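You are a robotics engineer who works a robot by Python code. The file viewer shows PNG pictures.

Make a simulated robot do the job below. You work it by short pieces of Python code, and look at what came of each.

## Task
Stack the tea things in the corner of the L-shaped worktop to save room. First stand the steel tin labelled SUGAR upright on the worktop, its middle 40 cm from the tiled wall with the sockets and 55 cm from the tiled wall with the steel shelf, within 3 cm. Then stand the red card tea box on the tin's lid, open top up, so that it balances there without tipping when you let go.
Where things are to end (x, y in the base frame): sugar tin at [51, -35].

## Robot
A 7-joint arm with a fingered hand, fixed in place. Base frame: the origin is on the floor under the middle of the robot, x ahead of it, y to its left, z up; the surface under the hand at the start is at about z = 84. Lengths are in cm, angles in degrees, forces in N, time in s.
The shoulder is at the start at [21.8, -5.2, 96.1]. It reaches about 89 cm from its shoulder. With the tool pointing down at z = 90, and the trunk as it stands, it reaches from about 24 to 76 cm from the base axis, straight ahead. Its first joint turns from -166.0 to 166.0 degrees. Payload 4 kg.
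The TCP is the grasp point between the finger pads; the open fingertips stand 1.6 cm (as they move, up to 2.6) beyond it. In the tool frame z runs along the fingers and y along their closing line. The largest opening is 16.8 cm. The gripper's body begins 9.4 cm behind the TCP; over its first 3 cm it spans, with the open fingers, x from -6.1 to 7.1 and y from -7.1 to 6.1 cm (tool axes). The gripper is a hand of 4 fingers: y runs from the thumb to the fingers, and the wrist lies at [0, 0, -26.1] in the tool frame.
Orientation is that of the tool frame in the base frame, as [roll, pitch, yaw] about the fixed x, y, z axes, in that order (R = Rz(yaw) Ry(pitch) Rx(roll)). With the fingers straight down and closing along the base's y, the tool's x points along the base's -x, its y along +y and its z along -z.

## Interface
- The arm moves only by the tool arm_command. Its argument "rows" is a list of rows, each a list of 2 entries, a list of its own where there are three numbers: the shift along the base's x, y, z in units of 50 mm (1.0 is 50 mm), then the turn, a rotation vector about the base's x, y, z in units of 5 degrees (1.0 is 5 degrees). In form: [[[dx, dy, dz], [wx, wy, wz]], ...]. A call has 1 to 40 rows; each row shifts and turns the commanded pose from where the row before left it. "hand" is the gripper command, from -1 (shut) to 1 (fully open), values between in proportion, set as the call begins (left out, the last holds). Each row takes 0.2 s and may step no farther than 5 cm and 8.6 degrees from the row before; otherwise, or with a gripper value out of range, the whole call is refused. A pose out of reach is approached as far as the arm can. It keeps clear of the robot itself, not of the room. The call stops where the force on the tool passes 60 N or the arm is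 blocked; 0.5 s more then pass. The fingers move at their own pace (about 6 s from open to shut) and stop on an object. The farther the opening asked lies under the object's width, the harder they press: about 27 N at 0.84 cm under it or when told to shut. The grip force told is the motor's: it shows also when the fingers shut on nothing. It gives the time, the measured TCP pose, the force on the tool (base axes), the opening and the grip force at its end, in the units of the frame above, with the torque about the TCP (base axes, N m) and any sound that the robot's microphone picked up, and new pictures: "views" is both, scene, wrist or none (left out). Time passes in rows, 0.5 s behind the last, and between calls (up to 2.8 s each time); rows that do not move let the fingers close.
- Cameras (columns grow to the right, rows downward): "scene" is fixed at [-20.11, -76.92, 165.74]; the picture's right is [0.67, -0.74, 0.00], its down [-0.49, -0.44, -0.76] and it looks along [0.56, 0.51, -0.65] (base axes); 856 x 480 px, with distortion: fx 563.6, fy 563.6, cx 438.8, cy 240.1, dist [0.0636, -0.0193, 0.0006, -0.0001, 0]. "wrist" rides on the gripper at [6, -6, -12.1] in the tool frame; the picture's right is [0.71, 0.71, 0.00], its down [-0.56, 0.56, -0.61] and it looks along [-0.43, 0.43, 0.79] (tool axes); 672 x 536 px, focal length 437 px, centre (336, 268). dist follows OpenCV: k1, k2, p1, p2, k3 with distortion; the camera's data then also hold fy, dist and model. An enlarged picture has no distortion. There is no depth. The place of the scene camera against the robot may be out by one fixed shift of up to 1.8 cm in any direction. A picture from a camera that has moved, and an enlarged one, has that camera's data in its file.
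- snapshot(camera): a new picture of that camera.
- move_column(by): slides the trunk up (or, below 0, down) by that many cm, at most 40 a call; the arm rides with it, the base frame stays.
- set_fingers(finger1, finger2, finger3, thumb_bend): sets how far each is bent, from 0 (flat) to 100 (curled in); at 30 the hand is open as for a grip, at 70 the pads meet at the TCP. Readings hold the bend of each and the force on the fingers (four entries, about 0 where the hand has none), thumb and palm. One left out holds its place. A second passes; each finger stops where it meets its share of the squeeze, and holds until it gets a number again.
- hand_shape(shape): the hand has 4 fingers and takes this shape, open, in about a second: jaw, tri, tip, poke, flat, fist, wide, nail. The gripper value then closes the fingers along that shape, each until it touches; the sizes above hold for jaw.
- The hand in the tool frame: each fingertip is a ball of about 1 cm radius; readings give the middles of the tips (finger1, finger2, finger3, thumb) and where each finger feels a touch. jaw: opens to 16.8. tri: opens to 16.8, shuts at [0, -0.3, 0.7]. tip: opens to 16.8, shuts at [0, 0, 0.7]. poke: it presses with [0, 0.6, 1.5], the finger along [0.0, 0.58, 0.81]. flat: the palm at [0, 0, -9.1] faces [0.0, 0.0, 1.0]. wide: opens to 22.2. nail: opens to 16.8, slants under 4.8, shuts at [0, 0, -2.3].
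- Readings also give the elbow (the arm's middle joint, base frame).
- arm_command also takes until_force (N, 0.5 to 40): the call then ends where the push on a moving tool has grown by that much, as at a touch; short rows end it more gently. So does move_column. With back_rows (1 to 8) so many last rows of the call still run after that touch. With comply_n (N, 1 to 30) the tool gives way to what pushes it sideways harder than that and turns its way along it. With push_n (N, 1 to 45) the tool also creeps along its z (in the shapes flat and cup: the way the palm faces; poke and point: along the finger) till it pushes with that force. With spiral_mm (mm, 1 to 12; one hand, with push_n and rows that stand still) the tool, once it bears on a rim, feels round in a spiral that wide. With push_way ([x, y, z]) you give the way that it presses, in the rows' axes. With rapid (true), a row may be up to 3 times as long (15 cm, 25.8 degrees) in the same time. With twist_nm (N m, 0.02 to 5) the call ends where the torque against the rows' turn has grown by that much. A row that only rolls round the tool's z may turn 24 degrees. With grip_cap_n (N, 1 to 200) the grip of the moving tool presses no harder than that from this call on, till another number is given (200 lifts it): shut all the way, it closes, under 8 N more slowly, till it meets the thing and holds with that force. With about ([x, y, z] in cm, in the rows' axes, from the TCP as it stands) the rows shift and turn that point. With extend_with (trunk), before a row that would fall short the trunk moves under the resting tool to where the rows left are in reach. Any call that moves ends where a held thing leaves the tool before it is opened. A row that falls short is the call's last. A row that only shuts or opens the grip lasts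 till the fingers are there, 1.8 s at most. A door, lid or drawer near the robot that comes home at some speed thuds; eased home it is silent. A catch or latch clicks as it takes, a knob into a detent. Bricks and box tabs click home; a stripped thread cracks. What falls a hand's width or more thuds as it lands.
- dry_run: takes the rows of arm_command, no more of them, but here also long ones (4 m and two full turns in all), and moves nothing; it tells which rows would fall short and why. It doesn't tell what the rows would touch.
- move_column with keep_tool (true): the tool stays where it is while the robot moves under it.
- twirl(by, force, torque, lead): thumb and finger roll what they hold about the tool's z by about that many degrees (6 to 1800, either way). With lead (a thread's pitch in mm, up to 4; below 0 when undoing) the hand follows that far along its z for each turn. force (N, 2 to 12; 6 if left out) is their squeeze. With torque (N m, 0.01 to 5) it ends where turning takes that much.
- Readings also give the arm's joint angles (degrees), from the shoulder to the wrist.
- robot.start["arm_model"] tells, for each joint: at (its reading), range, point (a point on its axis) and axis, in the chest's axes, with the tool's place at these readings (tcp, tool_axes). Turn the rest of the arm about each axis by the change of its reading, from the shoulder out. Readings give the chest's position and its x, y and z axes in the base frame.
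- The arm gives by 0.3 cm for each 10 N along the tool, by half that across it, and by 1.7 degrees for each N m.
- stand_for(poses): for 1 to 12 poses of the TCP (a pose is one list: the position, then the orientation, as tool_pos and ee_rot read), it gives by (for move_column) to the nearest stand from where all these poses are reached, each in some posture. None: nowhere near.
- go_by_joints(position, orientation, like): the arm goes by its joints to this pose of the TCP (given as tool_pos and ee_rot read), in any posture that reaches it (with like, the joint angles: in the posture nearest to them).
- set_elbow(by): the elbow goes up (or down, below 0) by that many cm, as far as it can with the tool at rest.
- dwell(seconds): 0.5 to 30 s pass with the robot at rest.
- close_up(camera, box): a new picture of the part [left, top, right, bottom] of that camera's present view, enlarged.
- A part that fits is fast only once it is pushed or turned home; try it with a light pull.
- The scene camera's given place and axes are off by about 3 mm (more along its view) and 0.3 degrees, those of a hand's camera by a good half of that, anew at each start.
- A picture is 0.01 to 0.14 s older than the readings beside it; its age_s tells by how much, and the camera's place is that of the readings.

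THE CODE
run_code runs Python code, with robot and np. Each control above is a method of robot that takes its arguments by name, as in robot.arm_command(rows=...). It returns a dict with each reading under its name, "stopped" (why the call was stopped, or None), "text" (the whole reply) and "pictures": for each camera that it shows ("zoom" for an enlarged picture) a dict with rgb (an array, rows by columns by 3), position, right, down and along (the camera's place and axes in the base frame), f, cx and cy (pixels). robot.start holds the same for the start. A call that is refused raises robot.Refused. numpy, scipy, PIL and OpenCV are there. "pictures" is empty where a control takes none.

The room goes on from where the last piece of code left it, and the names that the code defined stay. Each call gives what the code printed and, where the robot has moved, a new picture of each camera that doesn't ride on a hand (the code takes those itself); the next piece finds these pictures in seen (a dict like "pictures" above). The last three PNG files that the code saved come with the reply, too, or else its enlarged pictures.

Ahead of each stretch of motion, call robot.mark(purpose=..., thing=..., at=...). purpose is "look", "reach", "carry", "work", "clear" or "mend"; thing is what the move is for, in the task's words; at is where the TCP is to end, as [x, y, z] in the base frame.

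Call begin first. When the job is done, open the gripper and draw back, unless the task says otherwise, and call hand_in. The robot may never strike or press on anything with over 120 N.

Request:
begin()

```text
The code runs in /workdir/runs/start0.
t: 0.0
tool_pos: [40.3, -1.6, 113.3]
ee_rot: [-180.0, 0.0, -180.0]
force: [0.2, -0.4, 1.1]
moment: [0.01, 0.03, -0.01]
grip_width: 16.79
finger_force: 0.0
shape: jaw
bend: [30.0, 30.0, 30.0, 30.0]
finger forces: [0.0, 0.1, 0.1, 0.1, 0.0, 0.0]
fingertips: [[9.31, 0.05, 0.66], [0.01, 9.24, 0.7], [-9.32, 0.0, 0.69], [-0.02, -9.34, 0.68]]
joint angles: [18.1, -28.9, -25.9, 102.5, 0.1, 103.4, -79.3]
elbow: [13.56, -6.56, 129.19]
trunk travel left (down, up): [-52.5, 6.5]
chest position: [-0.04, -0.06, 104.07]
chest axes: [[1.0, 0.0, 0.0], [0.0, 1.0, 0.0], [0.0, 0.0, 1.0]]
at 0 s; pictures: scene
```

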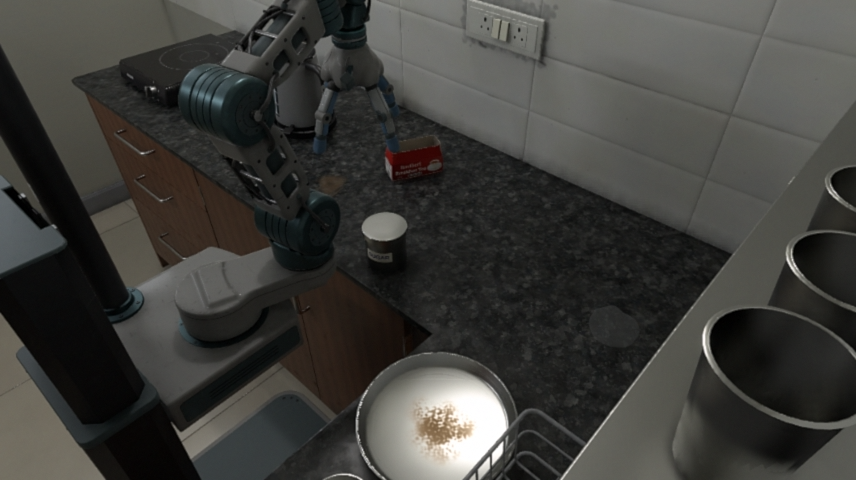

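```python
from PIL import Image
import cv2
s=robot.start
print({k:(v if k not in('pictures','text') else None) for k,v in s.items()})
w=robot.snapshot(camera='wrist')
pw=w['pictures']['wrist']
print({k:v for k,v in pw.items() if k!='rgb'})
Image.fromarray(pw['rgb']).save('w0.png')
a=robot.close_up(camera='scene',box=[335,195,435,285])
pa=a['pictures']['zoom'];Image.fromarray(pa['rgb']).save('a.png')
print({k:v for k,v in pa.items() if k!='rgb'},pa['rgb'].shape)
b=robot.close_up(camera='scene',box=[365,115,465,195])
pb=b['pictures']['zoom'];Image.fromarray(pb['rgb']).save('b.png')
print({k:v for k,v in pb.items() if k!='rgb'},pb['rgb'].shape)
```

```text
{'stopped': None, 'text': None, 't': 0.0, 'tool_pos': [40.3, -1.6, 113.3], 'ee_rot': [-180.0, 0.0, -180.0], 'force': [0.2, -0.4, 1.1], 'moment': [0.01, 0.03, -0.01], 'grip_width': 16.79, 'finger_force': 0.0, 'shape': 'jaw', 'bend': [30.0, 30.0, 30.0, 30.0], 'finger forces': [0.0, 0.1, 0.1, 0.1, 0.0, 0.0], 'fingertips': [[9.31, 0.05, 0.66], [0.01, 9.24, 0.7], [-9.32, 0.0, 0.69], [-0.02, -9.34, 0.68]], 'joint angles': [18.1, -28.9, -25.9, 102.5, 0.1, 103.4, -79.3], 'elbow': [13.56, -6.56, 129.19], 'trunk travel left (down, up)': [-52.5, 6.5], 'chest position': [-0.04, -0.06, 104.07], 'chest axes': [[1.0, 0.0, 0.0], [0.0, 1.0, 0.0], [0.0, 0.0, 1.0]], 'pictures': None, 'arm_model': {'at': [18.09, -28.87, -25.86, 102.47, 0.05, 103.39, -79.28], 'range': [[-164.0, 164.0], [-135.0, 135.0], [-84.0, 118.0], [2.0, 147.0], [-84.0, 84.0], [-115.0, 115.0], [-172.0, 172.0]], 'point': [[6.0, 0.0, -15.97], [21.78, -5.16, -7.97], [21.78, -5.16, 0.01], [13.72, -6.69, 25.17], [33.11, -3.0, 33.57], [40.27, -1.65, 35.31], [40.27, -1.65, 28.31]], 'axis': [[0.0, 0.0, -1.0], [0.0, 0.0, -1.0], [-0.1869, 0.9824, 0.0], [-0.1869, 0.9824, 0.0], [0.2275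, 0.0433, -0.9728], [-0.1861, 0.9825, 0.0002], [0.0, 0.0002, -1.0]], 'slides': [False, False, False, False, False, False, False], 'tcp': [40.27, -1.64, 9.23], 'tool_axes': [[-1.0, 0.0, 0.0], [0.0, 1.0, 0.0002], [0.0, 0.0002, -1.0]]}}
{'position': array([ 34.27,  -7.76, 125.32]), 'right': array([-0.7075,  0.7067, -0.0012]), 'down': array([0.5567, 0.5584, 0.615 ]), 'along': array([ 0.4353,  0.4345, -0.7885]), 'f': 437.2, 'cx': 336.0, 'cy': 268.0, 'age_s': 0.132}
{'position': array([-20.11, -76.92, 165.74]), 'right': array([ 0.6685, -0.7437,  0.    ]), 'down': array([-0.4858, -0.4367, -0.7571]), 'along': array([ 0.563 ,  0.5062, -0.6533]), 'f': 3001.1, 'cx': 713.7, 'cy': 240.1, 'age_s': 0.123} (479, 856, 3)
{'position': array([-20.11, -76.92, 165.74]), 'right': array([ 0.6685, -0.7437,  0.    ]), 'down': array([-0.4858, -0.4367, -0.7571]), 'along': array([ 0.563 ,  0.5062, -0.6533]), 'f': 3386.5, 'cx': 570.6, 'cy': 749.5, 'age_s': 0.123} (479, 856, 3)
at 0 s; pictures: w0.png, a.png, b.png
```

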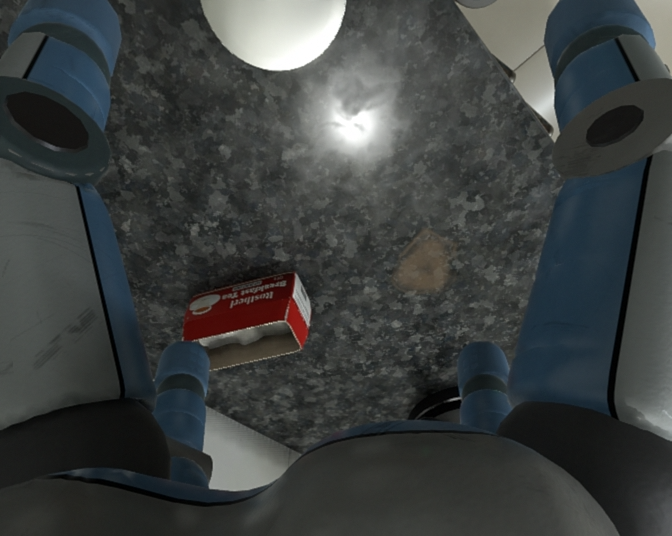

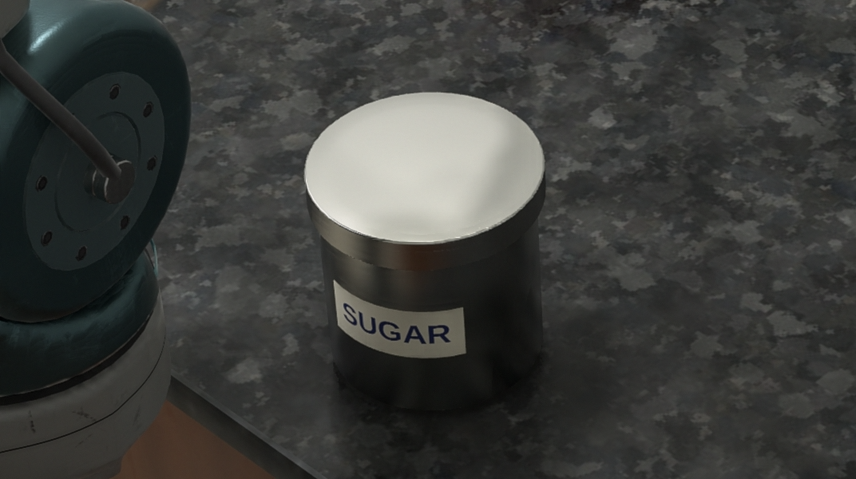

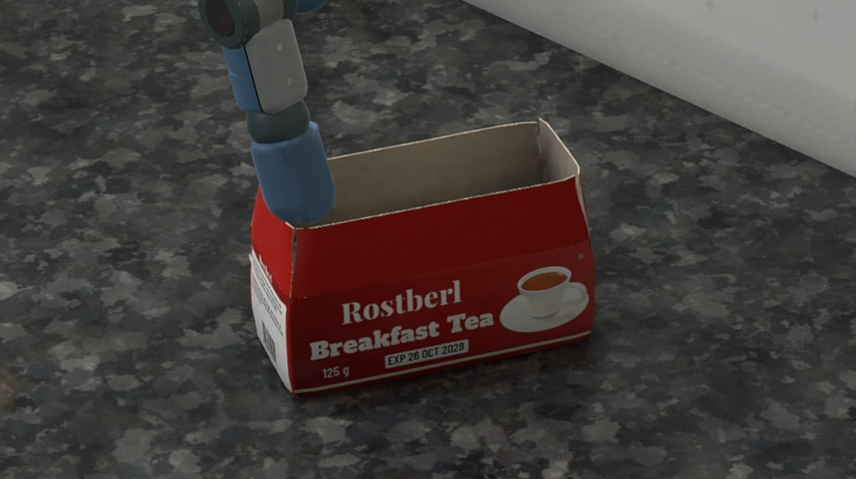

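```python
c=robot.close_up(camera='wrist',box=[165,255,335,385])
pc=c['pictures']['zoom'];Image.fromarray(pc['rgb']).save('c.png')
print({k:v for k,v in pc.items() if k!='rgb'},pc['rgb'].shape)
d=robot.close_up(camera='wrist',box=[180,0,370,150])
pd=d['pictures']['zoom'];Image.fromarray(pd['rgb']).save('d.png')
print({k:v for k,v in pd.items() if k!='rgb'},pd['rgb'].shape)
e=robot.close_up(camera='scene',box=[300,100,856,480])
pe=e['pictures']['zoom'];Image.fromarray(pe['rgb']).save('e.png')
print({k:v for k,v in pe.items() if k!='rgb'},pe['rgb'].shape)
def ray(p,u,v):
    d=np.array(p['along'])+np.array(p['right'])*(u-p['cx'])/p['f']+np.array(p['down'])*(v-p['cy'])/p['f']
    return np.array(p['position'],float),d/np.linalg.norm(d)
def onz(p,u,v,z):
    o,d=ray(p,u,v);return o+d*(z-o[2])/d[2]
def proj(p,X):
    q=np.array(X,float)-p['position']
    return np.stack([p['cx']+p['f']*(q@p['right'])/(q@p['along']),p['cy']+p['f']*(q@p['down'])/(q@p['along'])],-1)
def tri(*obs):
    A=np.zeros((3,3));b=np.zeros(3);rs=[]
    for p,u,v in obs:
        o,d=ray(p,u,v);M=np.eye(3)-np.outer(d,d);A+=M;b+=M@o;rs.append((o,M))
    X=np.linalg.solve(A,b)
    return X,[float(np.linalg.norm(M@(X-o))) for o,M in rs]
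```

```text
{'position': array([ 34.27,  -7.76, 125.32]), 'right': array([-0.7075,  0.7067, -0.0012]), 'down': array([0.5567, 0.5584, 0.615 ]), 'along': array([ 0.4353,  0.4345, -0.7885]), 'f': 1728.1, 'cx': 676.0, 'cy': 62.4, 'age_s': 0.132} (536, 672, 3)
{'position': array([ 34.27,  -7.76, 125.32]), 'right': array([-0.7075,  0.7067, -0.0012]), 'down': array([0.5567, 0.5584, 0.615 ]), 'along': array([ 0.4353,  0.4345, -0.7885]), 'f': 1546.2, 'cx': 551.7, 'cy': 947.9, 'age_s': 0.132} (536, 672, 3)
{'position': array([-20.11, -76.92, 165.74]), 'right': array([ 0.6685, -0.7437,  0.    ]), 'down': array([-0.4858, -0.4367, -0.7571]), 'along': array([ 0.563 ,  0.5062, -0.6533]), 'f': 719.0, 'cx': 309.1, 'cy': 177.4, 'age_s': 0.123} (479, 856, 3)
at 0 s; pictures: c.png, d.png, e.png
```

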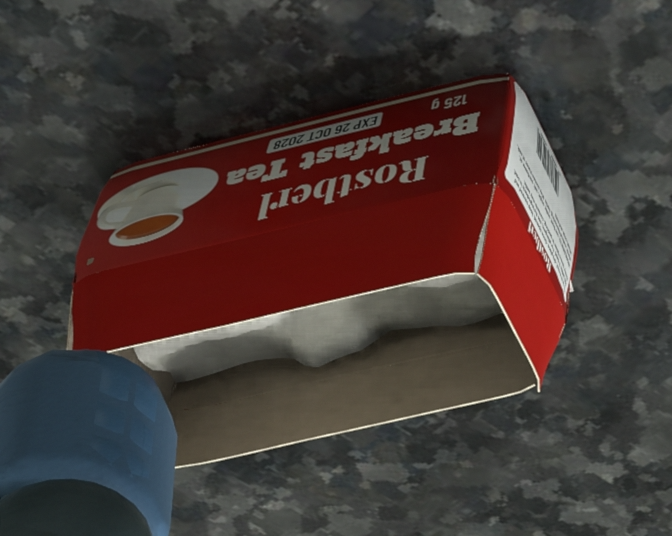

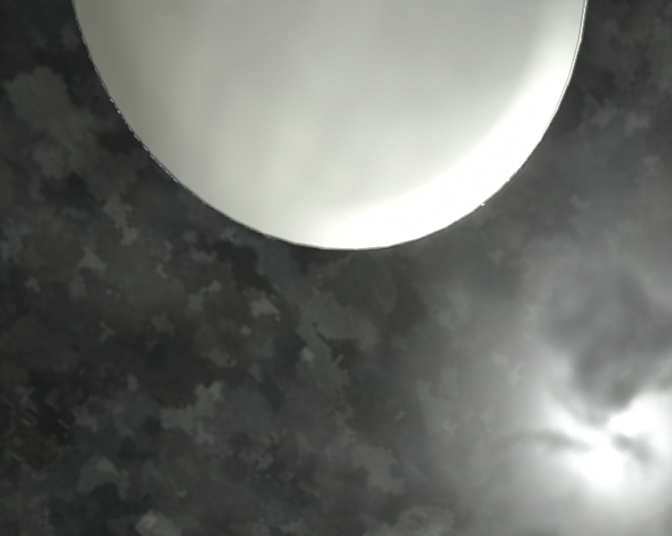

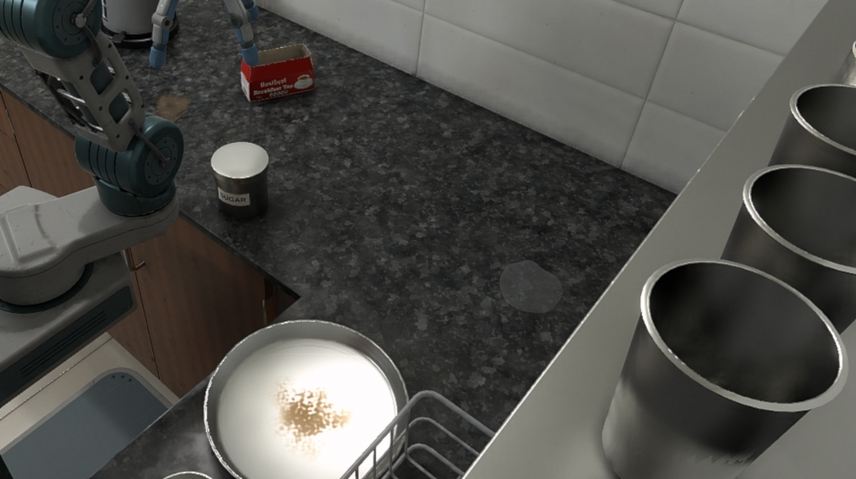

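```python
for n,(u1,v1),(u2,v2) in [('bot near-left',(294,394),(512,75)),('top near-left',(295,229),(477,273)),('mid near-left',(291,295),(495,182)),('125g',(335,372),(449,102)),('R mark',(581,256),(90,261)),('exp left bot',(386,367),(382,113)),('exp right bot',(468,352),(269,141)),('tea',(545,281),(146,228)),('bot near-right',(591,338),(112,173))]:
    X,e_=tri((pb,u1,v1),(pc,u2,v2));print(n,X.round(2),np.round(e_,2))
# lid outline
from scipy.optimize import least_squares
def contour(p,thr,seed):
    g=cv2.cvtColor(p['rgb'],cv2.COLOR_RGB2GRAY)
    m=(g>thr).astype(np.uint8)
    m=cv2.morphologyEx(m,cv2.MORPH_OPEN,np.ones((5,5),np.uint8))
    n,l=cv2.connectedComponents(m)
    m=(l==l[seed[1],seed[0]]).astype(np.uint8)
    cs,_=cv2.findContours(m,cv2.RETR_EXTERNAL,cv2.CHAIN_APPROX_NONE)
    c=max(cs,key=len)[:,0,:]
    H,W=g.shape
    return c[(c[:,0]>2)&(c[:,1]>2)&(c[:,0]<W-3)&(c[:,1]<H-3)]
def fitc(P):
    A=np.c_[2*P[:,0],2*P[:,1],np.ones(len(P))];b=(P[:,:2]**2).sum(1)
    s=np.linalg.lstsq(A,b,rcond=None)[0];r=np.sqrt(s[2]+s[0]**2+s[1]**2)
    return np.array([s[0],s[1],r,np.std(np.hypot(P[:,0]-s[0],P[:,1]-s[1])-r)])
ca=contour(pa,125,(425,160));cd=contour(pd,105,(330,100))
for z in [91,92,93,94,95,96]:
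    print(z,fitc(np.array([onz(pa,u,v,z) for u,v in ca])).round(2),fitc(np.array([onz(pd,u,v,z) for u,v in cd])).round(2))
for z in [83,84,85]:
    print(z,fitc(np.array([onz(pa,u,v,z) for u,v in [(334,368),(350,388),(380,404),(430,412),(480,405),(520,385),(541,355)]])).round(2))
for uv in [(416,76),(620,168),(260,9)]: print(onz(pe,*uv,84))
print('edge',onz(pe,302,296,84),onz(pe,185,213,84),onz(pe,130,449,84))
print(proj(pe,[51,-35,84]))
```

```text
bot near-left [62.41 13.14 81.38] [0.24 0.24]
top near-left [63.65 13.71 89.01] [0.32 0.32]
mid near-left [62.56 13.1  86.43] [0.25 0.25]
125g [63.92 11.98 82.36] [0.33 0.33]
R mark [73.48  6.2  86.52] [0.54 0.54]
exp left bot [65.88 10.81 82.21] [0.35 0.35]
exp right bot [69.1   8.85 82.39] [0.47 0.47]
tea [72.09  7.02 85.51] [0.52 0.52]
bot near-right [74.13  6.1  81.99] [0.57 0.57]
91 [ 4.005e+01 -7.540e+00  4.650e+00  3.000e-02] [ 3.972e+01 -8.340e+00  4.900e+00  1.000e-02]
92 [ 3.924e+01 -8.470e+00  4.590e+00  3.000e-02] [ 3.956e+01 -8.320e+00  4.760e+00  1.000e-02]
93 [ 3.844e+01 -9.400e+00  4.530e+00  3.000e-02] [ 3.94e+01 -8.30e+00  4.61e+00  1.00e-02]
94 [ 3.763e+01 -1.033e+01  4.470e+00  3.000e-02] [ 3.924e+01 -8.290e+00  4.470e+00  1.000e-02]
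95 [ 3.683e+01 -1.125e+01  4.400e+00  3.000e-02] [ 3.908e+01 -8.270e+00  4.330e+00  1.000e-02]
96 [ 3.602e+01 -1.218e+01  4.340e+00  3.000e-02] [ 3.892e+01 -8.250e+00  4.190e+00  1.000e-02]
83 [39.2  -8.48  4.43  0.04]
84 [38.49 -9.31  4.38  0.04]
85 [ 37.77 -10.14   4.33   0.04]
[89.20590352 -8.53769493 84.        ]
[ 88.94597043 -52.73996388  84.        ]
[88.27468157 36.29689151 84.        ]
edge [ 29.91659465 -30.54411693  84.        ] [30.00972225 -4.39138797 84.        ] [ -1.57672378 -31.1032194   84.        ]
[411.6999223  234.04962852]
at 0 s; pictures: none, as the robot has not moved
```

```python
np.set_printoptions(suppress=True,precision=2)
f_=robot.close_up(camera='scene',box=[280,60,440,165])
pf=f_['pictures']['zoom']
from scipy.spatial.transform import Rotation as Rot
def Rof(r): return Rot.from_euler('xyz',r['ee_rot'],degrees=True).as_matrix()
tips=np.array(s['tool_pos'])+np.array(s['fingertips'])@Rof(s).T
im=pf['rgb'].copy()
for t in tips:
    uv=proj(pf,t);print(t,uv)
    rr=pf['f']*1.0/((t-pf['position'])@pf['along'])
    cv2.circle(im,(int(uv[0]),int(uv[1])),int(rr),(255,255,0),1)
Image.fromarray(im).save('f.png')
im=pw['rgb'].copy()
for t in tips:
    uv=proj(pw,t);print(t,uv)
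    rr=pw['f']*1.0/((t-pw['position'])@pw['along'])
    cv2.circle(im,(int(uv[0]),int(uv[1])),int(rr),(255,255,0),1)
Image.fromarray(im).save('g.png')
```

```text
[ 30.99  -1.55 112.64] [230.09 375.39]
[ 40.29   7.64 112.6 ] [265.31 217.88]
[ 49.62  -1.6  112.61] [570.52 209.29]
[ 40.32 -10.94 112.62] [567.81 367.08]
[ 30.99  -1.55 112.64] [596.89  29.14]
[ 40.29   7.64 112.6 ] [486.08 361.31]
[ 49.62  -1.6  112.61] [189.56 362.04]
[ 40.32 -10.94 112.62] [83.27 26.69]
at 0 s; pictures: f.png, g.png
```

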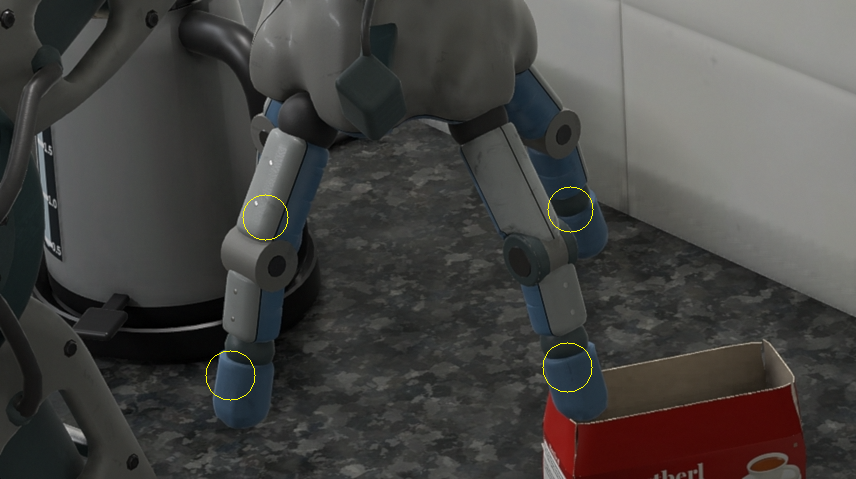

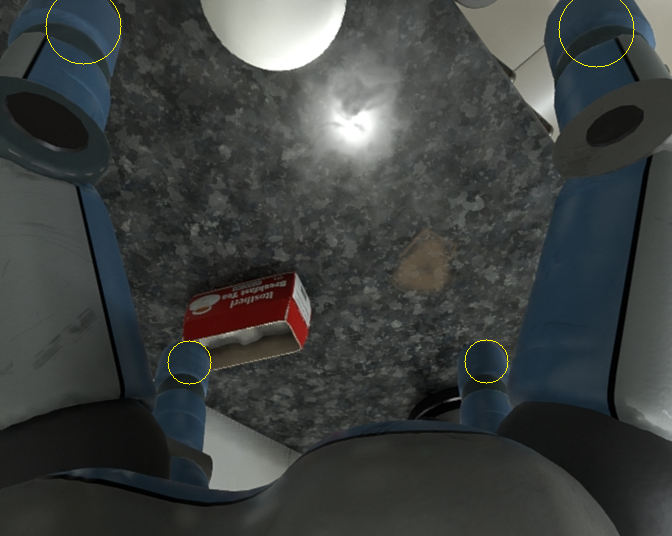

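```python
pairs=[('bot near-left',(294,394),(512,75)),('top near-left',(295,229),(477,273)),('mid near-left',(291,295),(495,182)),('125g',(335,372),(449,102)),('R mark',(581,256),(90,261)),('exp left bot',(386,367),(382,113)),('exp right bot',(468,352),(269,141)),('tea',(545,281),(146,228)),('bot near-right',(591,338),(112,173))]
def adj(p,sh,rv):
    q=dict(p);R=Rot.from_rotvec(np.radians(rv)).as_matrix()
    q['position']=np.array(p['position'])+sh
    for k in('right','down','along'):q[k]=R@np.array(p[k])
    return q
def res(x):
    S=lambda p:adj(p,x[0:3],x[3:6]);Wc=lambda p:adj(p,x[6:9],x[9:12])
    r=list(x[0:3]/1.2)+list(x[3:6]/0.25)+list(x[6:9]/0.17)+list(x[9:12]/0.17)
    for i,uv in[(0,(242,403)),(2,(583,236)),(3,(582,397))]:
        r+=list((proj(S(pf),tips[i])-uv)/4)
    for n,a_,b_ in pairs:
        X,e_=tri((S(pb),*a_),(Wc(pc),*b_));r.append(e_[0]/0.06)
        if n.startswith('bot'): r.append((X[2]-x[12])/0.2)
    r.append((x[12]-84)/0.5)
    A=fitc(np.array([onz(S(pa),u,v,x[13]) for u,v in ca[::8]]));B=fitc(np.array([onz(Wc(pd),u,v,x[13]) for u,v in cd[::8]]))
    r+=list((A-B)[:3]/np.array([.06,.06,.04]))
    C=fitc(np.array([onz(S(pa),u,v,x[12]) for u,v in [(334,368),(350,388),(380,404),(430,412),(480,405),(520,385),(541,355)]]))
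    r+=list((A-C)[:2]/0.3)
    return np.array(r)
x0=np.zeros(14);x0[12]=84;x0[13]=93
o=least_squares(res,x0);xc=o.x;print(xc,o.cost);print(o.fun)
S=lambda p:adj(p,xc[0:3],xc[3:6]);Wc=lambda p:adj(p,xc[6:9],xc[9:12])
print('lid',fitc(np.array([onz(S(pa),u,v,xc[13]) for u,v in ca[::8]])),fitc(np.array([onz(Wc(pd),u,v,xc[13]) for u,v in cd[::8]])))
for n,a_,b_ in pairs:
    X,e_=tri((S(pb),*a_),(Wc(pc),*b_));print(n,X,np.round(e_,2))
for uv in [(416,76),(620,168),(260,9)]: print(onz(S(pe),*uv,xc[12]))
```

```text
[-0.12  0.74  0.74 -0.08 -0.31  0.04 -0.1   0.1  -0.04  0.06  0.15  0.02
 84.31 93.37] 3.902785360453802
[-0.1   0.62  0.61 -0.31 -1.24  0.16 -0.6   0.59 -0.21  0.32  0.91  0.11
  0.1  -0.   -0.38  0.19 -0.61 -0.24  0.19  0.65  0.14  0.57  0.41  0.08
  0.04  0.69  0.07  0.7  -0.62  0.62 -0.    0.14  0.5  -0.24 -0.19]
lid [39.14 -8.15  4.57  0.03] [39.14 -8.16  4.55  0.01]
bot near-left [60.42 11.72 84.44] [0.01 0.01]
top near-left [61.21 11.92 92.13] [0.01 0.01]
mid near-left [60.34 11.49 89.52] [0.03 0.03]
125g [61.92 10.67 85.3 ] [0.02 0.02]
R mark [71.8   5.61 88.58] [0. 0.]
exp left bot [63.91  9.65 85.01] [0. 0.]
exp right bot [67.23  7.94 84.94] [0.04 0.04]
tea [70.33  6.33 87.72] [0. 0.]
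bot near-right [72.44  5.52 84.18] [0.04 0.04]
[90.73 -7.05 84.31]
[ 90.58 -51.74  84.31]
[89.67 38.21 84.31]
at 0 s; pictures: none, as the robot has not moved
```

```python
for z in (91.3,91.7,92.1):
    print(z,'far-right top',onz(S(pb),540,121,z),'near-right top',onz(S(pb),578,175,z),'far-left top',onz(Wc(pc),539,388,z),'near-left',onz(Wc(pc),477,273,z))
print('far-left mid',tri((S(pb),250,254),(Wc(pc),571,291)))
print('far-left bot',onz(S(pb),256,340,84.3),onz(Wc(pc),578,228,84.3))
R0=Rot.from_euler('xyz',[180,0,180],degrees=True)
def Ryaw(a): return Rot.from_euler('z',a,degrees=True)*R0
def make_rows(p0,Ra,ctrl,Rb,step=3.0,rot_end=1.0,minn=4):
    # Bezier path with eased speed
    from math import comb
    P=np.array([p0]+list(ctrl),float);n=len(P)-1
    t=np.linspace(0,1,400)
    C=sum(comb(n,i)*((1-t)**(n-i)*t**i)[:,None]*P[i] for i in range(n+1))
    L=np.r_[0,np.cumsum(np.linalg.norm(np.diff(C,axis=0),axis=1))]
    rv=np.degrees((Rb*Ra.inv()).as_rotvec())
    N=int(max(minn,np.ceil(1.5*L[-1]/step),np.ceil(1.5*np.linalg.norm(rv)/7/rot_end)))
    u=np.linspace(0,1,N+1);e=3*u**2-2*u**3
    Q=np.stack([np.interp(e*L[-1],L,C[:,k]) for k in range(3)],1)
    a=np.clip(e/rot_end,0,1)
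    return [[((Q[i+1]-Q[i])/5).tolist(),(rv*(a[i+1]-a[i])/5).tolist()] for i in range(N)],Q
def show(r):
    print({k:r[k] for k in r if k not in('pictures','text','arm_model','chest axes')})
for yaw in (0,-15,-27):
    rows,Q=make_rows(s['tool_pos'],R0,[[39.15,-8.15,110],[39.15,-8.15,103],[39.15,-8.15,89.3]],Ryaw(yaw),rot_end=0.6)
    rows2,Q2=make_rows(Q[-1],Ryaw(yaw),[[39.15,-8.15,97],[51,-35,97],[51,-35,90]],Ryaw(yaw))
    print(yaw,len(rows),len(rows2),robot.dry_run(rows=rows+rows2)['text'])
```

```text
91.3 far-right top [75.49 11.33 91.3 ] near-right top [73.25  7.1  91.3 ] far-left top [64.15 16.78 91.3 ] near-left [61.87 12.41 91.3 ]
91.7 far-right top [74.98 10.86 91.7 ] near-right top [72.75  6.66 91.7 ] far-left top [63.8 16.5 91.7] near-left [61.55 12.18 91.7 ]
92.1 far-right top [74.47 10.4  92.1 ] near-right top [72.26  6.22 92.1 ] far-left top [63.44 16.21 92.1 ] near-left [61.22 11.94 92.1 ]
far-left mid (array([63.23, 17.01, 87.83]), [0.016908677365642624, 0.01690867736564805])
far-left bot [62.34 16.01 84.3 ] [63.72 17.52 84.3 ]
0 14 17 every row is in reach
fingertips at the last pose, as now bent (base frame): [[41.7, -35.0, 89.3], [51.0, -25.7, 89.3], [60.3, -35.0, 89.3], [51.0, -44.3, 89.3]]
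-15 14 17 every row is in reach
fingertips at the last pose, as now bent (base frame): [[42.0, -32.6, 89.3], [53.4, -26.1, 89.3], [59.9, -37.4, 89.3], [48.6, -44.0, 89.3]]
-27 14 17 every row is in reach
fingertips at the last pose, as now bent (base frame): [[42.7, -30.8, 89.3], [55.2, -26.8, 89.3], [59.2, -39.3, 89.3], [46.7, -43.3, 89.3]]
at 0 s; pictures: scene
```

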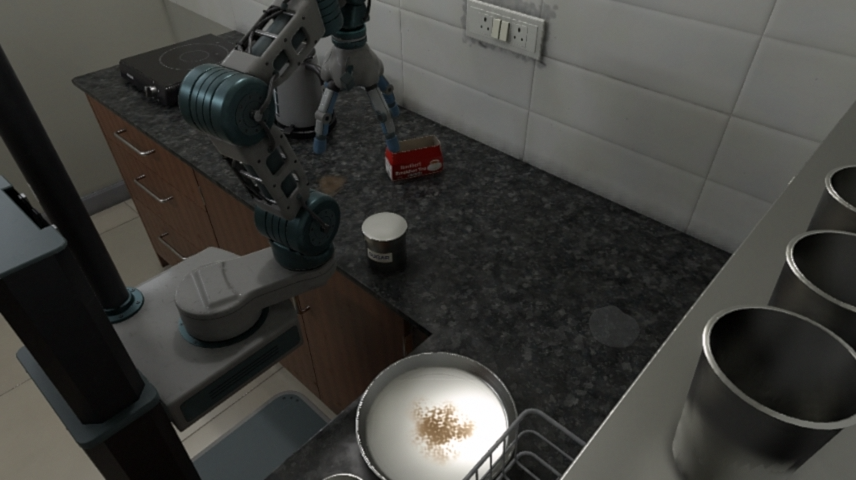

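```python
G1=np.array([39.15,-8.15,89.8])
robot.mark(purpose='reach',thing='steel tin labelled SUGAR',at=G1.tolist())
rows,Q=make_rows(s['tool_pos'],R0,[[39.15,-8.15,110],[39.15,-8.15,103],G1],Ryaw(-15),rot_end=0.6)
r=robot.arm_command(rows=rows,hand=0.6,views='both')
show(r)
pw1=r['pictures']['wrist'];Image.fromarray(pw1['rgb']).save('w1.png')
a=robot.close_up(camera='scene',box=[315,170,455,290])
pa1=a['pictures']['zoom'];Image.fromarray(pa1['rgb']).save('a1.png')
```

```text
{'stopped': None, 't': 3.0, 'tool_pos': [39.25, -8.26, 89.76], 'ee_rot': [-179.8, 0.1, 165.2], 'force': [-0.3, 0.1, 0.6], 'moment': [0.0, 0.01, 0.0], 'grip_width': 13.41, 'finger_force': 0.1, 'shape': 'jaw', 'bend': [38.0, 38.0, 38.0, 38.0], 'finger forces': [0.1, 0.0, 0.1, 0.0, 0.0, 0.0], 'fingertips': [[7.53, 0.05, 0.7], [-0.04, 7.62, 0.68], [-7.62, 0.03, 0.68], [0.01, -7.65, 0.67]], 'joint angles': [35.2, -39.6, -19.9, 146.1, 0.5, 53.7, -71.3], 'elbow': [13.91, -10.05, 130.11], "joints allow a turn about the tool's z of": [240.0, -110.0], 'trunk travel left (down, up)': [-52.5, 6.5], 'chest position': [-0.05, -0.08, 104.06]}
at 3 s; pictures: scene, w1.png, a1.png
```

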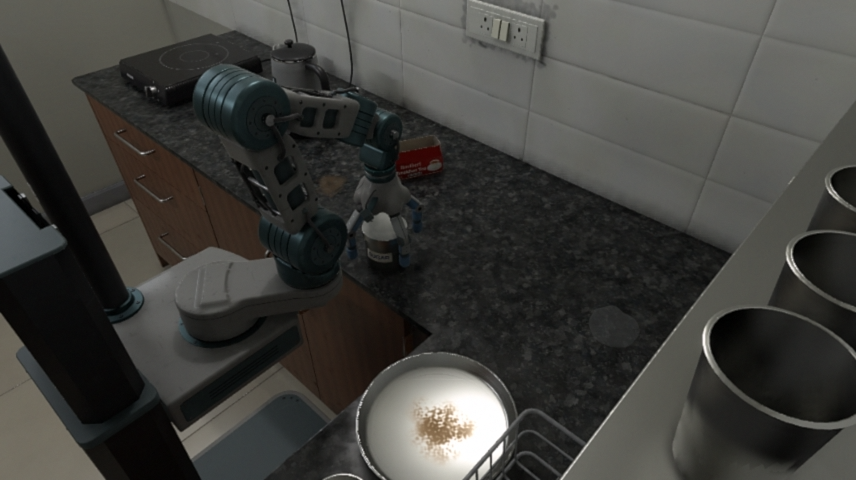

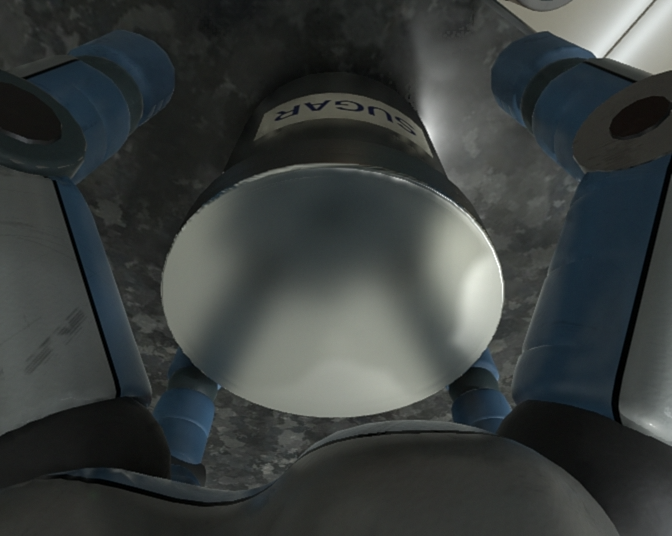

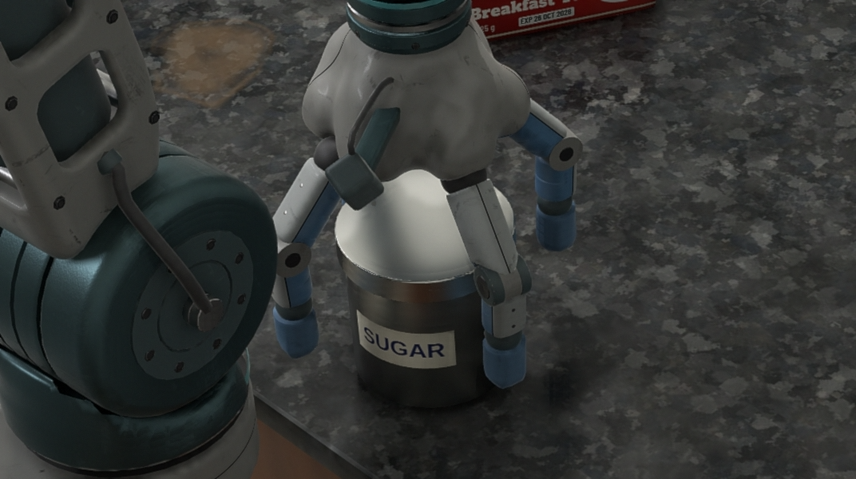

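```python
pts=[(162,290),(185,222),(250,180),(330,166),(410,180),(475,222),(503,290),(485,350),(420,402),(335,417),(250,402),(185,356)]
for z in (93,93.3,93.6): print(z,fitc(np.array([onz(pw1,u,v,z) for u,v in pts])))
cc=fitc(np.array([onz(pw1,u,v,93.3) for u,v in pts]))
Z=[[0,0,0],[0,0,0]]
if np.linalg.norm(cc[:2]-np.array(r['tool_pos'][:2]))<0.6:
    r=robot.arm_command(rows=[Z]*3,hand=-1,grip_cap_n=22,views='both')
    show(r)
    pw2=r['pictures']['wrist'];Image.fromarray(pw2['rgb']).save('w2.png')
    a=robot.close_up(camera='scene',box=[315,170,455,290])
    pa2=a['pictures']['zoom'];Image.fromarray(pa2['rgb']).save('a2.png')
    show(a)
```

```text
93 [39.69 -8.3   4.83  0.03]
93.3 [39.43 -8.45  4.67  0.03]
93.6 [39.17 -8.59  4.51  0.03]
{'stopped': None, 't': 6.2, 'tool_pos': [39.23, -8.25, 89.73], 'ee_rot': [-179.8, 0.1, 165.2], 'force': [-0.7, 0.4, 0.5], 'mean force': [0.09, 0.17, 0.03], 'moment': [0.02, -0.01, 0.0], 'grip_width': 7.92, 'finger_force': 22.0, 'shape': 'jaw', 'bend': [51.0, 51.0, 52.0, 51.0], 'finger forces': [19.8, 19.3, 18.8, 0.0, 20.0, 0.1], 'fingertips': [[5.03, 0.02, 0.6], [0.03, 4.94, 0.63], [-4.83, -0.01, 0.57], [0.0, -4.7, 0.6]], 'touch': [[4.45, 0.06, 0.56], [-0.08, 4.26, 0.74], [-4.19, 0.06, 0.58], [0.05, -4.05, 0.61]], 'joint angles': [35.3, -39.5, -20.0, 146.2, 0.4, 53.6, -71.3], 'elbow': [13.91, -10.05, 130.11], "joints allow a turn about the tool's z of": [240.0, -110.0], 'trunk travel left (down, up)': [-52.5, 6.5], 'chest position': [-0.03, -0.06, 104.06]}
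{'stopped': None, '4.00 times; it has an f, cx and cy of its own': ''}
at 6 s; pictures: scene, w2.png, a2.png
```

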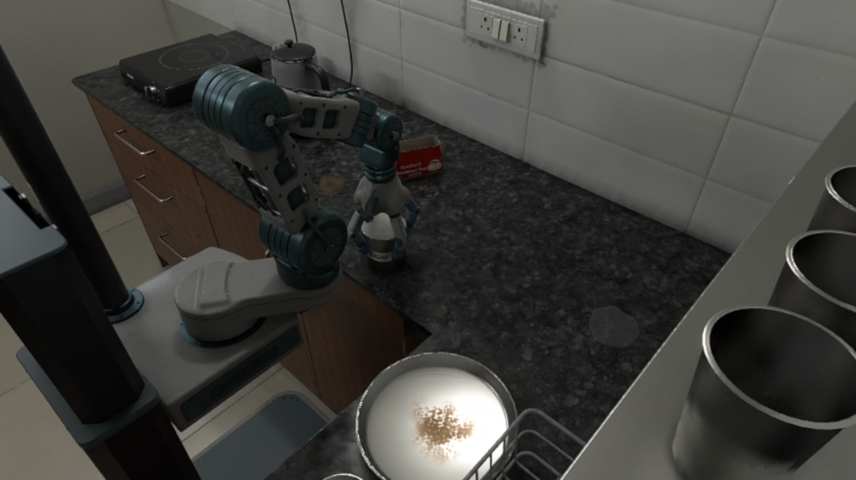

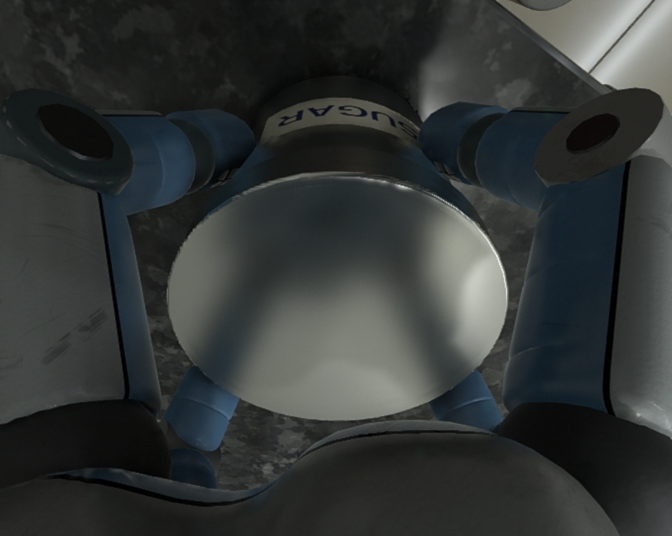

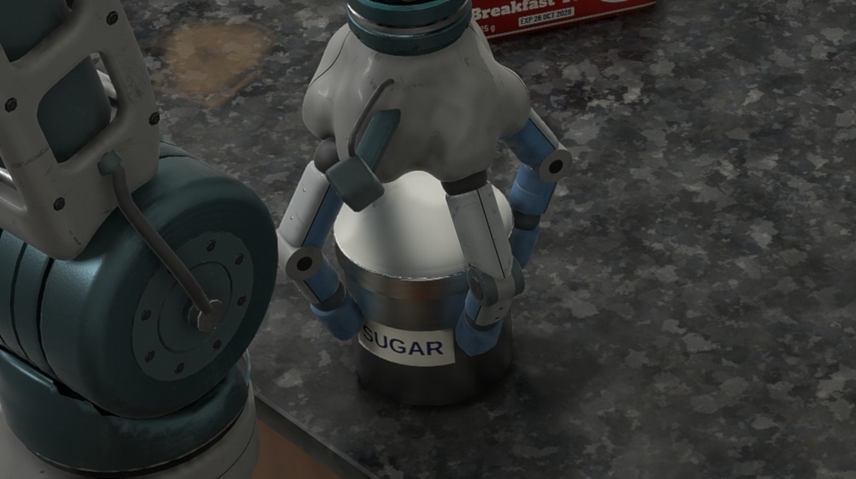

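```python
robot.mark(purpose='carry',thing='steel tin labelled SUGAR',at=[51.05,-35.1,89.75])
rows,Q=make_rows(G1,Ryaw(-15),[[39.15,-8.15,98],[51.05,-35.1,98],[51.05,-35.1,90.7]],Ryaw(-15))
r=robot.arm_command(rows=rows,views='both')
show(r)
pw3=r['pictures']['wrist'];Image.fromarray(pw3['rgb']).save('w3.png')
a=robot.close_up(camera='scene',box=[450,190,600,315])
pa3=a['pictures']['zoom'];Image.fromarray(pa3['rgb']).save('a3.png')
```

```text
{'stopped': None, 't': 10.3, 'tool_pos': [51.04, -35.27, 90.88], 'ee_rot': [179.9, -0.2, 165.1], 'force': [0.3, -0.1, -2.0], 'moment': [-0.02, -0.01, 0.02], 'grip_width': 7.92, 'finger_force': 22.4, 'shape': 'jaw', 'bend': [51.0, 51.0, 52.0, 51.0], 'finger forces': [20.3, 19.5, 19.1, 0.0, 20.1, 0.0], 'fingertips': [[5.03, 0.02, 0.6], [0.03, 4.94, 0.63], [-4.82, -0.02, 0.76], [0.0, -4.7, 0.6]], 'touch': [[4.39, -0.06, 0.73], [-0.02, 4.25, 0.7], [-4.24, 0.08, 0.61], [-0.02, -4.14, 0.56]], 'joint angles': [55.6, -24.4, 25.2, 91.0, -0.1, 63.9, -106.2], 'elbow': [27.66, -21.13, 126.51], "joints allow a turn about the tool's z of": [290.0, -70.0], 'trunk travel left (down, up)': [-52.5, 6.5], 'chest position': [-0.03, -0.07, 104.11]}
at 10 s; pictures: scene, w3.png, a3.png
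```

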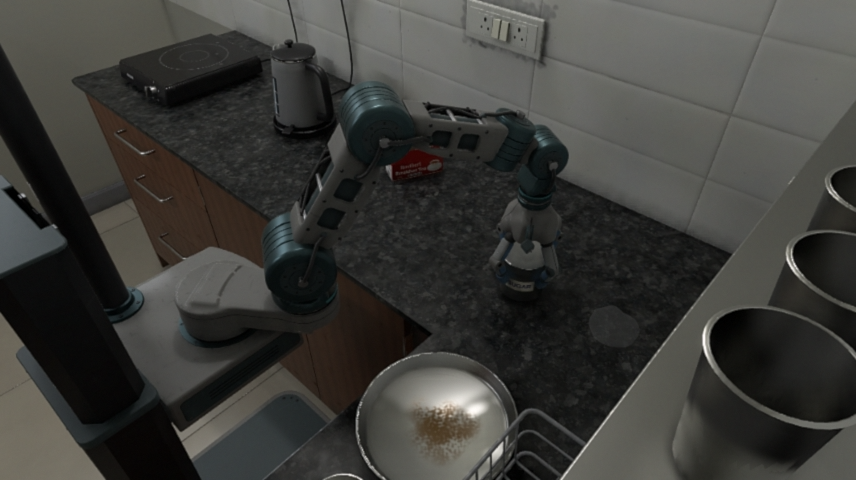

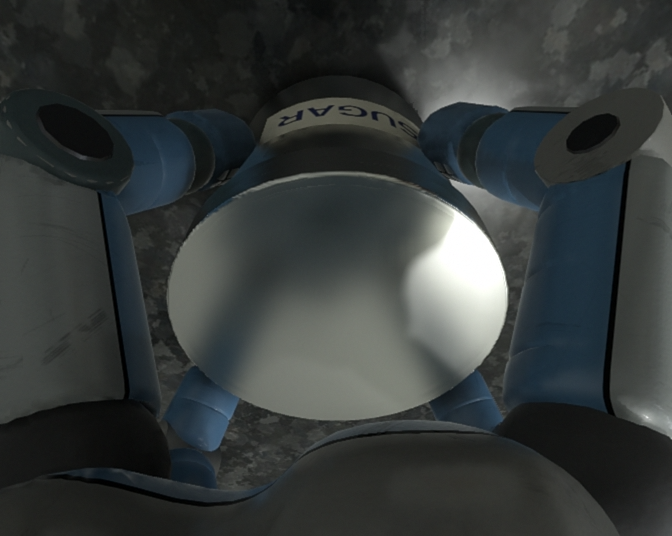

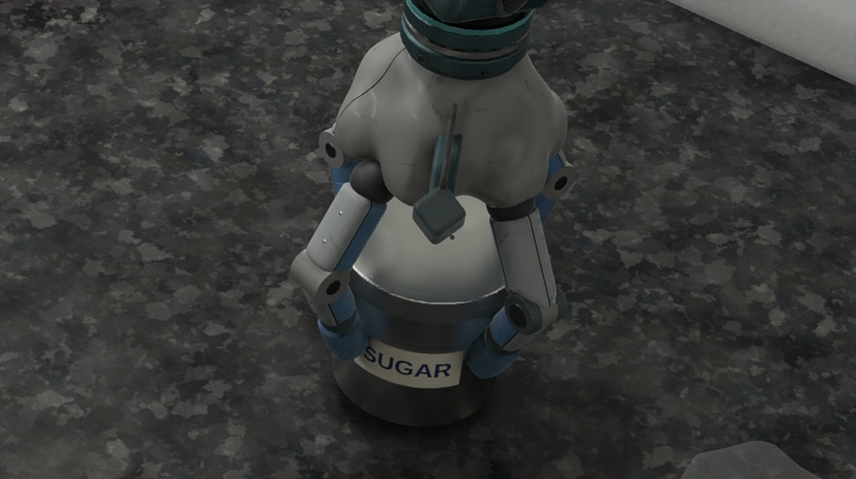

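```python
r=robot.arm_command(rows=[[[0,0.02,-0.07],[0,0,0]]]*2+[[[0,0,-0.03],[0,0,0]]]*4,until_force=4)
show(r)
```

```text
{'stopped': "stopped in row 6: the force on the tool changed by as much as was asked; the commanded pose now lies on the row's line, as far along as the tool got", 't': 12.2, 'tool_pos': [51.05, -35.09, 89.86], 'ee_rot': [179.9, -0.1, 165.1], 'force': [-0.7, 0.5, -0.2], 'moment': [-0.01, -0.01, -0.02], 'grip_width': 7.91, 'finger_force': 21.9, 'shape': 'jaw', 'bend': [51.0, 51.0, 52.0, 51.0], 'finger forces': [20.3, 20.1, 19.4, 0.0, 19.9, 0.1], 'fingertips': [[5.03, 0.02, 0.6], [0.03, 4.94, 0.63], [-4.78, -0.02, 0.58], [0.0, -4.7, 0.6]], 'touch': [[4.42, 0.04, 0.64], [-0.02, 4.29, 0.78], [-4.18, 0.07, 0.52], [0.04, -4.14, 0.58]], 'joint angles': [55.5, -24.6, 25.7, 92.3, -0.1, 62.0, -105.9], 'elbow': [27.82, -21.28, 126.25], "joints allow a turn about the tool's z of": [290.0, -70.0], 'trunk travel left (down, up)': [-52.5, 6.5], 'chest position': [-0.03, -0.07, 104.1], 'stopped in row 6': "the force on the tool changed by as much as was asked; the commanded pose now lies on the row's line, as far along as the tool got"}
at 12 s; pictures: scene
```

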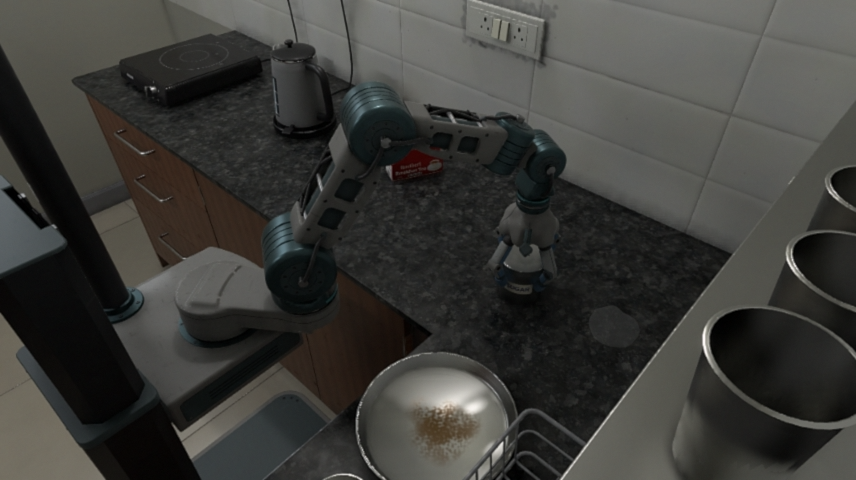

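```python
P=np.array(r['tool_pos']);PRE=np.array([67.9,11.3,98.0]);yawB=-27.3
rows,Q=make_rows(P,Ryaw(-15),[[51.05,-35.1,104],[51.05,-35.1,107],[67.9,11.3,106],PRE],Ryaw(yawB),step=3.8)
mn=99
for q in Q:
    for a_ in range(4):
        an=np.radians(-16+90*a_);t=q+[8*np.cos(an),8*np.sin(an),-0.7]
        dr=max(np.hypot(t[0]-51,t[1]+35)-4.6,0);dz=max(t[2]-93.5,0)
        mn=min(mn,np.hypot(dr,dz)-1.2)
print(len(rows),mn,robot.dry_run(rows=rows)['text'])
assert mn>1.0
robot.mark(purpose='clear',thing='steel tin labelled SUGAR',at=P.tolist())
r=robot.arm_command(rows=[Z],hand=1)
show(r)
assert r['grip_width']>11.5
robot.mark(purpose='reach',thing='red card tea box',at=PRE.tolist())
r=robot.arm_command(rows=rows,views='both')
show(r)
pw4=r['pictures']['wrist'];Image.fromarray(pw4['rgb']).save('w4.png')
a=robot.close_up(camera='scene',box=[470,230,570,310])
pa4=a['pictures']['zoom'];Image.fromarray(pa4['rgb']).save('a4.png')
a=robot.close_up(camera='scene',box=[350,90,480,195])
pb4=a['pictures']['zoom'];Image.fromarray(pb4['rgb']).save('b4.png')
```

```text
24 2.120879857193435 every row is in reach
fingertips at the last pose, as now bent (base frame): [[63.5, 13.8, 97.3], [70.2, 15.8, 97.2], [72.2, 9.3, 97.3], [65.7, 7.3, 97.3]]
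{'stopped': None, 't': 13.6, 'tool_pos': [51.06, -35.1, 89.85], 'ee_rot': [179.9, -0.2, 165.1], 'force': [-0.9, -0.7, -0.3], 'mean force': [-0.26, -0.13, -0.11], 'moment': [0.0, -0.01, 0.0], 'grip_width': 16.78, 'finger_force': 0.1, 'shape': 'jaw', 'bend': [30.0, 30.0, 30.0, 30.0], 'finger forces': [0.0, 0.0, 0.0, 0.0, 0.0, 0.0], 'fingertips': [[9.27, 0.06, 0.69], [0.04, 9.33, 0.66], [-9.4, -0.03, 0.75], [-0.08, -9.42, 0.7]], 'joint angles': [55.5, -24.6, 25.8, 92.3, -0.1, 62.0, -105.9], 'elbow': [28.17, -21.07, 126.24], "joints allow a turn about the tool's z of": [290.0, -70.0], 'trunk travel left (down, up)': [-52.5, 6.5], 'chest position': [-0.04, -0.07, 104.11]}
{'stopped': None, 't': 18.6, 'tool_pos': [67.89, 11.57, 97.99], 'ee_rot': [179.9, -0.1, 152.7], 'force': [0.6, 0.4, -0.6], 'moment': [-0.02, 0.0, 0.01], 'grip_width': 16.79, 'finger_force': 0.0, 'shape': 'jaw', 'bend': [30.0, 30.0, 30.0, 30.0], 'finger forces': [0.1, 0.0, 0.0, 0.0, 0.0, 0.0], 'fingertips': [[9.27, 0.06, 0.69], [0.04, 9.33, 0.66], [-9.4, -0.03, 0.75], [-0.08, -9.42, 0.7]], 'joint angles': [8.9, -25.7, 37.3, 57.7, -2.0, 85.1, -43.9], 'elbow': [40.4, 2.79, 122.98], "joints allow a turn about the tool's z of": [270.0, -170.0], 'trunk travel left (down, up)': [-52.5, 6.5], 'chest position': [-0.11, 0.02, 104.14]}
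at 19 s; pictures: scene, w4.png, a4.png, b4.png
```

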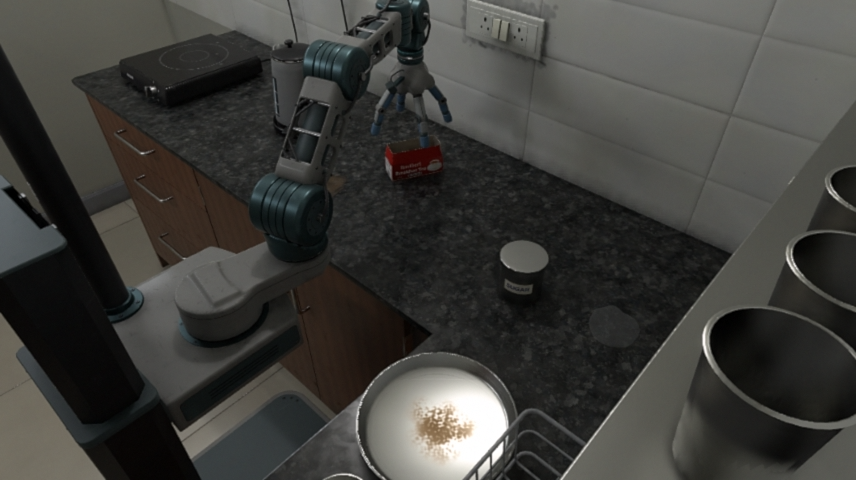

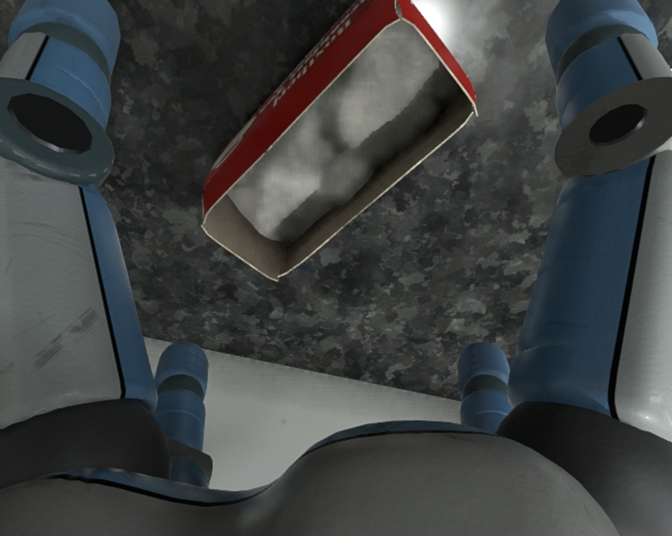

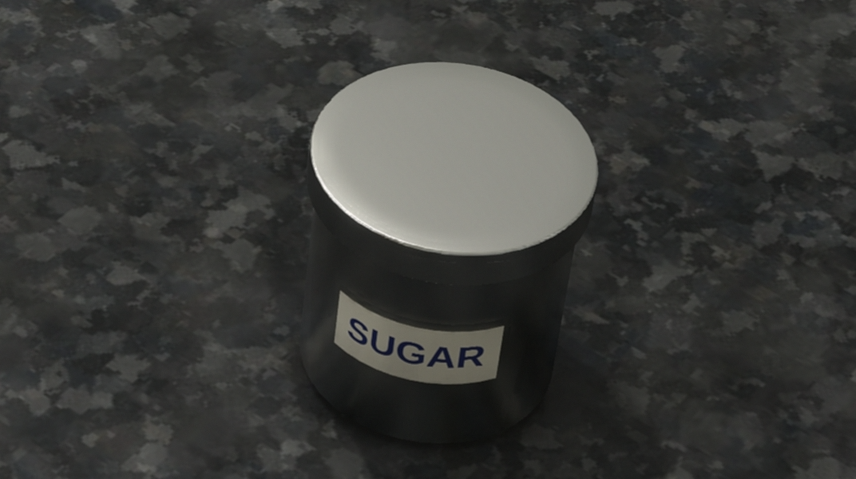

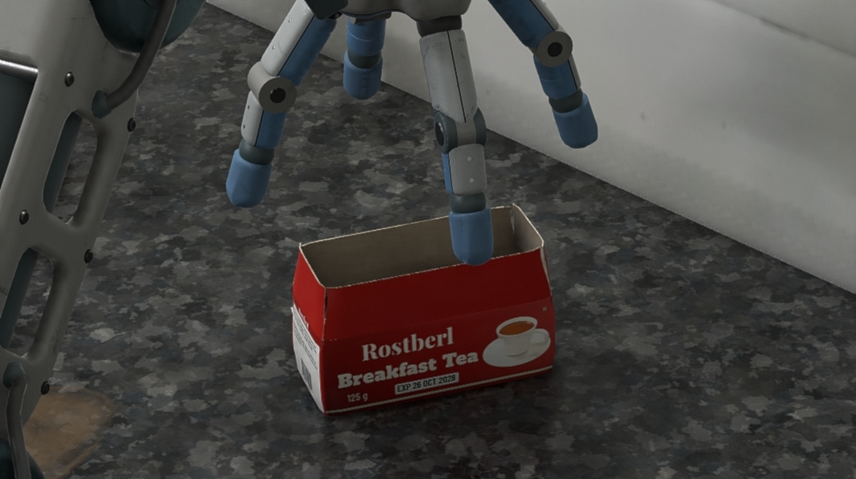

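```python
cs=[]
for n,a_,b_ in [('NL',(327,289),(401,16)),('FL',(300,246),(475,110)),('FR',(513,205),(277,279)),('NR',(543,245),(203,226))]:
    X,e_=tri((S(pb4),*a_),(pw4,*b_));print(n,X,np.round(e_,2),onz(pw4,*b_,92.0));cs.append(onz(pw4,*b_,X[2]))
cs=np.array(cs);print(cs,cs.mean(0))
d=(cs[3]-cs[0])+(cs[2]-cs[1]);print(np.degrees(np.arctan2(d[1],d[0])),np.linalg.norm(d)/2)
print('NL wrist-wrist',tri((pc,477,273),(pw4,401,16)),'FL',tri((pc,539,386),(pw4,475,110)))
c4=contour(pa4,105,(450,160))
for z in(93.2,93.4,93.6):print(fitc(np.array([onz(S(pa4),u,v,z) for u,v in c4])))
print('wall',onz(pw4,215,350,84.2),onz(pw4,450,399,84.2))
tp=np.array(r['tool_pos'])+np.array(r['fingertips'])@Rof(r).T
print(proj(S(pb4),tp))
z=robot.close_up(camera='wrist',box=[160,0,520,290])
pz=z['pictures']['zoom'];Image.fromarray(pz['rgb']).save('z.png')
```

```text
NL [61.31 11.93 92.04] [0.03 0.03] [61.33 11.92 92.  ]
FL [63.5  16.22 91.98] [0.08 0.08] [63.55 16.15 92.  ]
FR [74.54 10.4  92.19] [0.09 0.09] [74.82 10.39 92.  ]
NR [72.4   6.23 92.21] [0.06 0.06] [72.62  6.17 92.  ]
[[61.33 11.91 92.04]
 [63.55 16.16 91.98]
 [74.66 10.38 92.19]
 [72.48  6.21 92.21]] [68.   11.16 92.11]
-27.300718073911494 12.5217878659894
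NL wrist-wrist (array([61.34, 11.82, 92.25]), [0.06185754377422978, 0.061857543774243726]) FL (array([63.5 , 16.  , 92.27]), [0.043347039774892245, 0.04334703977490075])
[ 51.1  -34.59   4.6    0.02]
[ 50.9  -34.7    4.58   0.02]
[ 50.71 -34.81   4.57   0.02]
wall [90.87  7.66 84.2 ] [91.11 30.72 84.2 ]
[[248.09 188.78]
 [360.92  81.89]
 [577.16 131.6 ]
 [474.8  245.21]]
at 19 s; pictures: z.png
```

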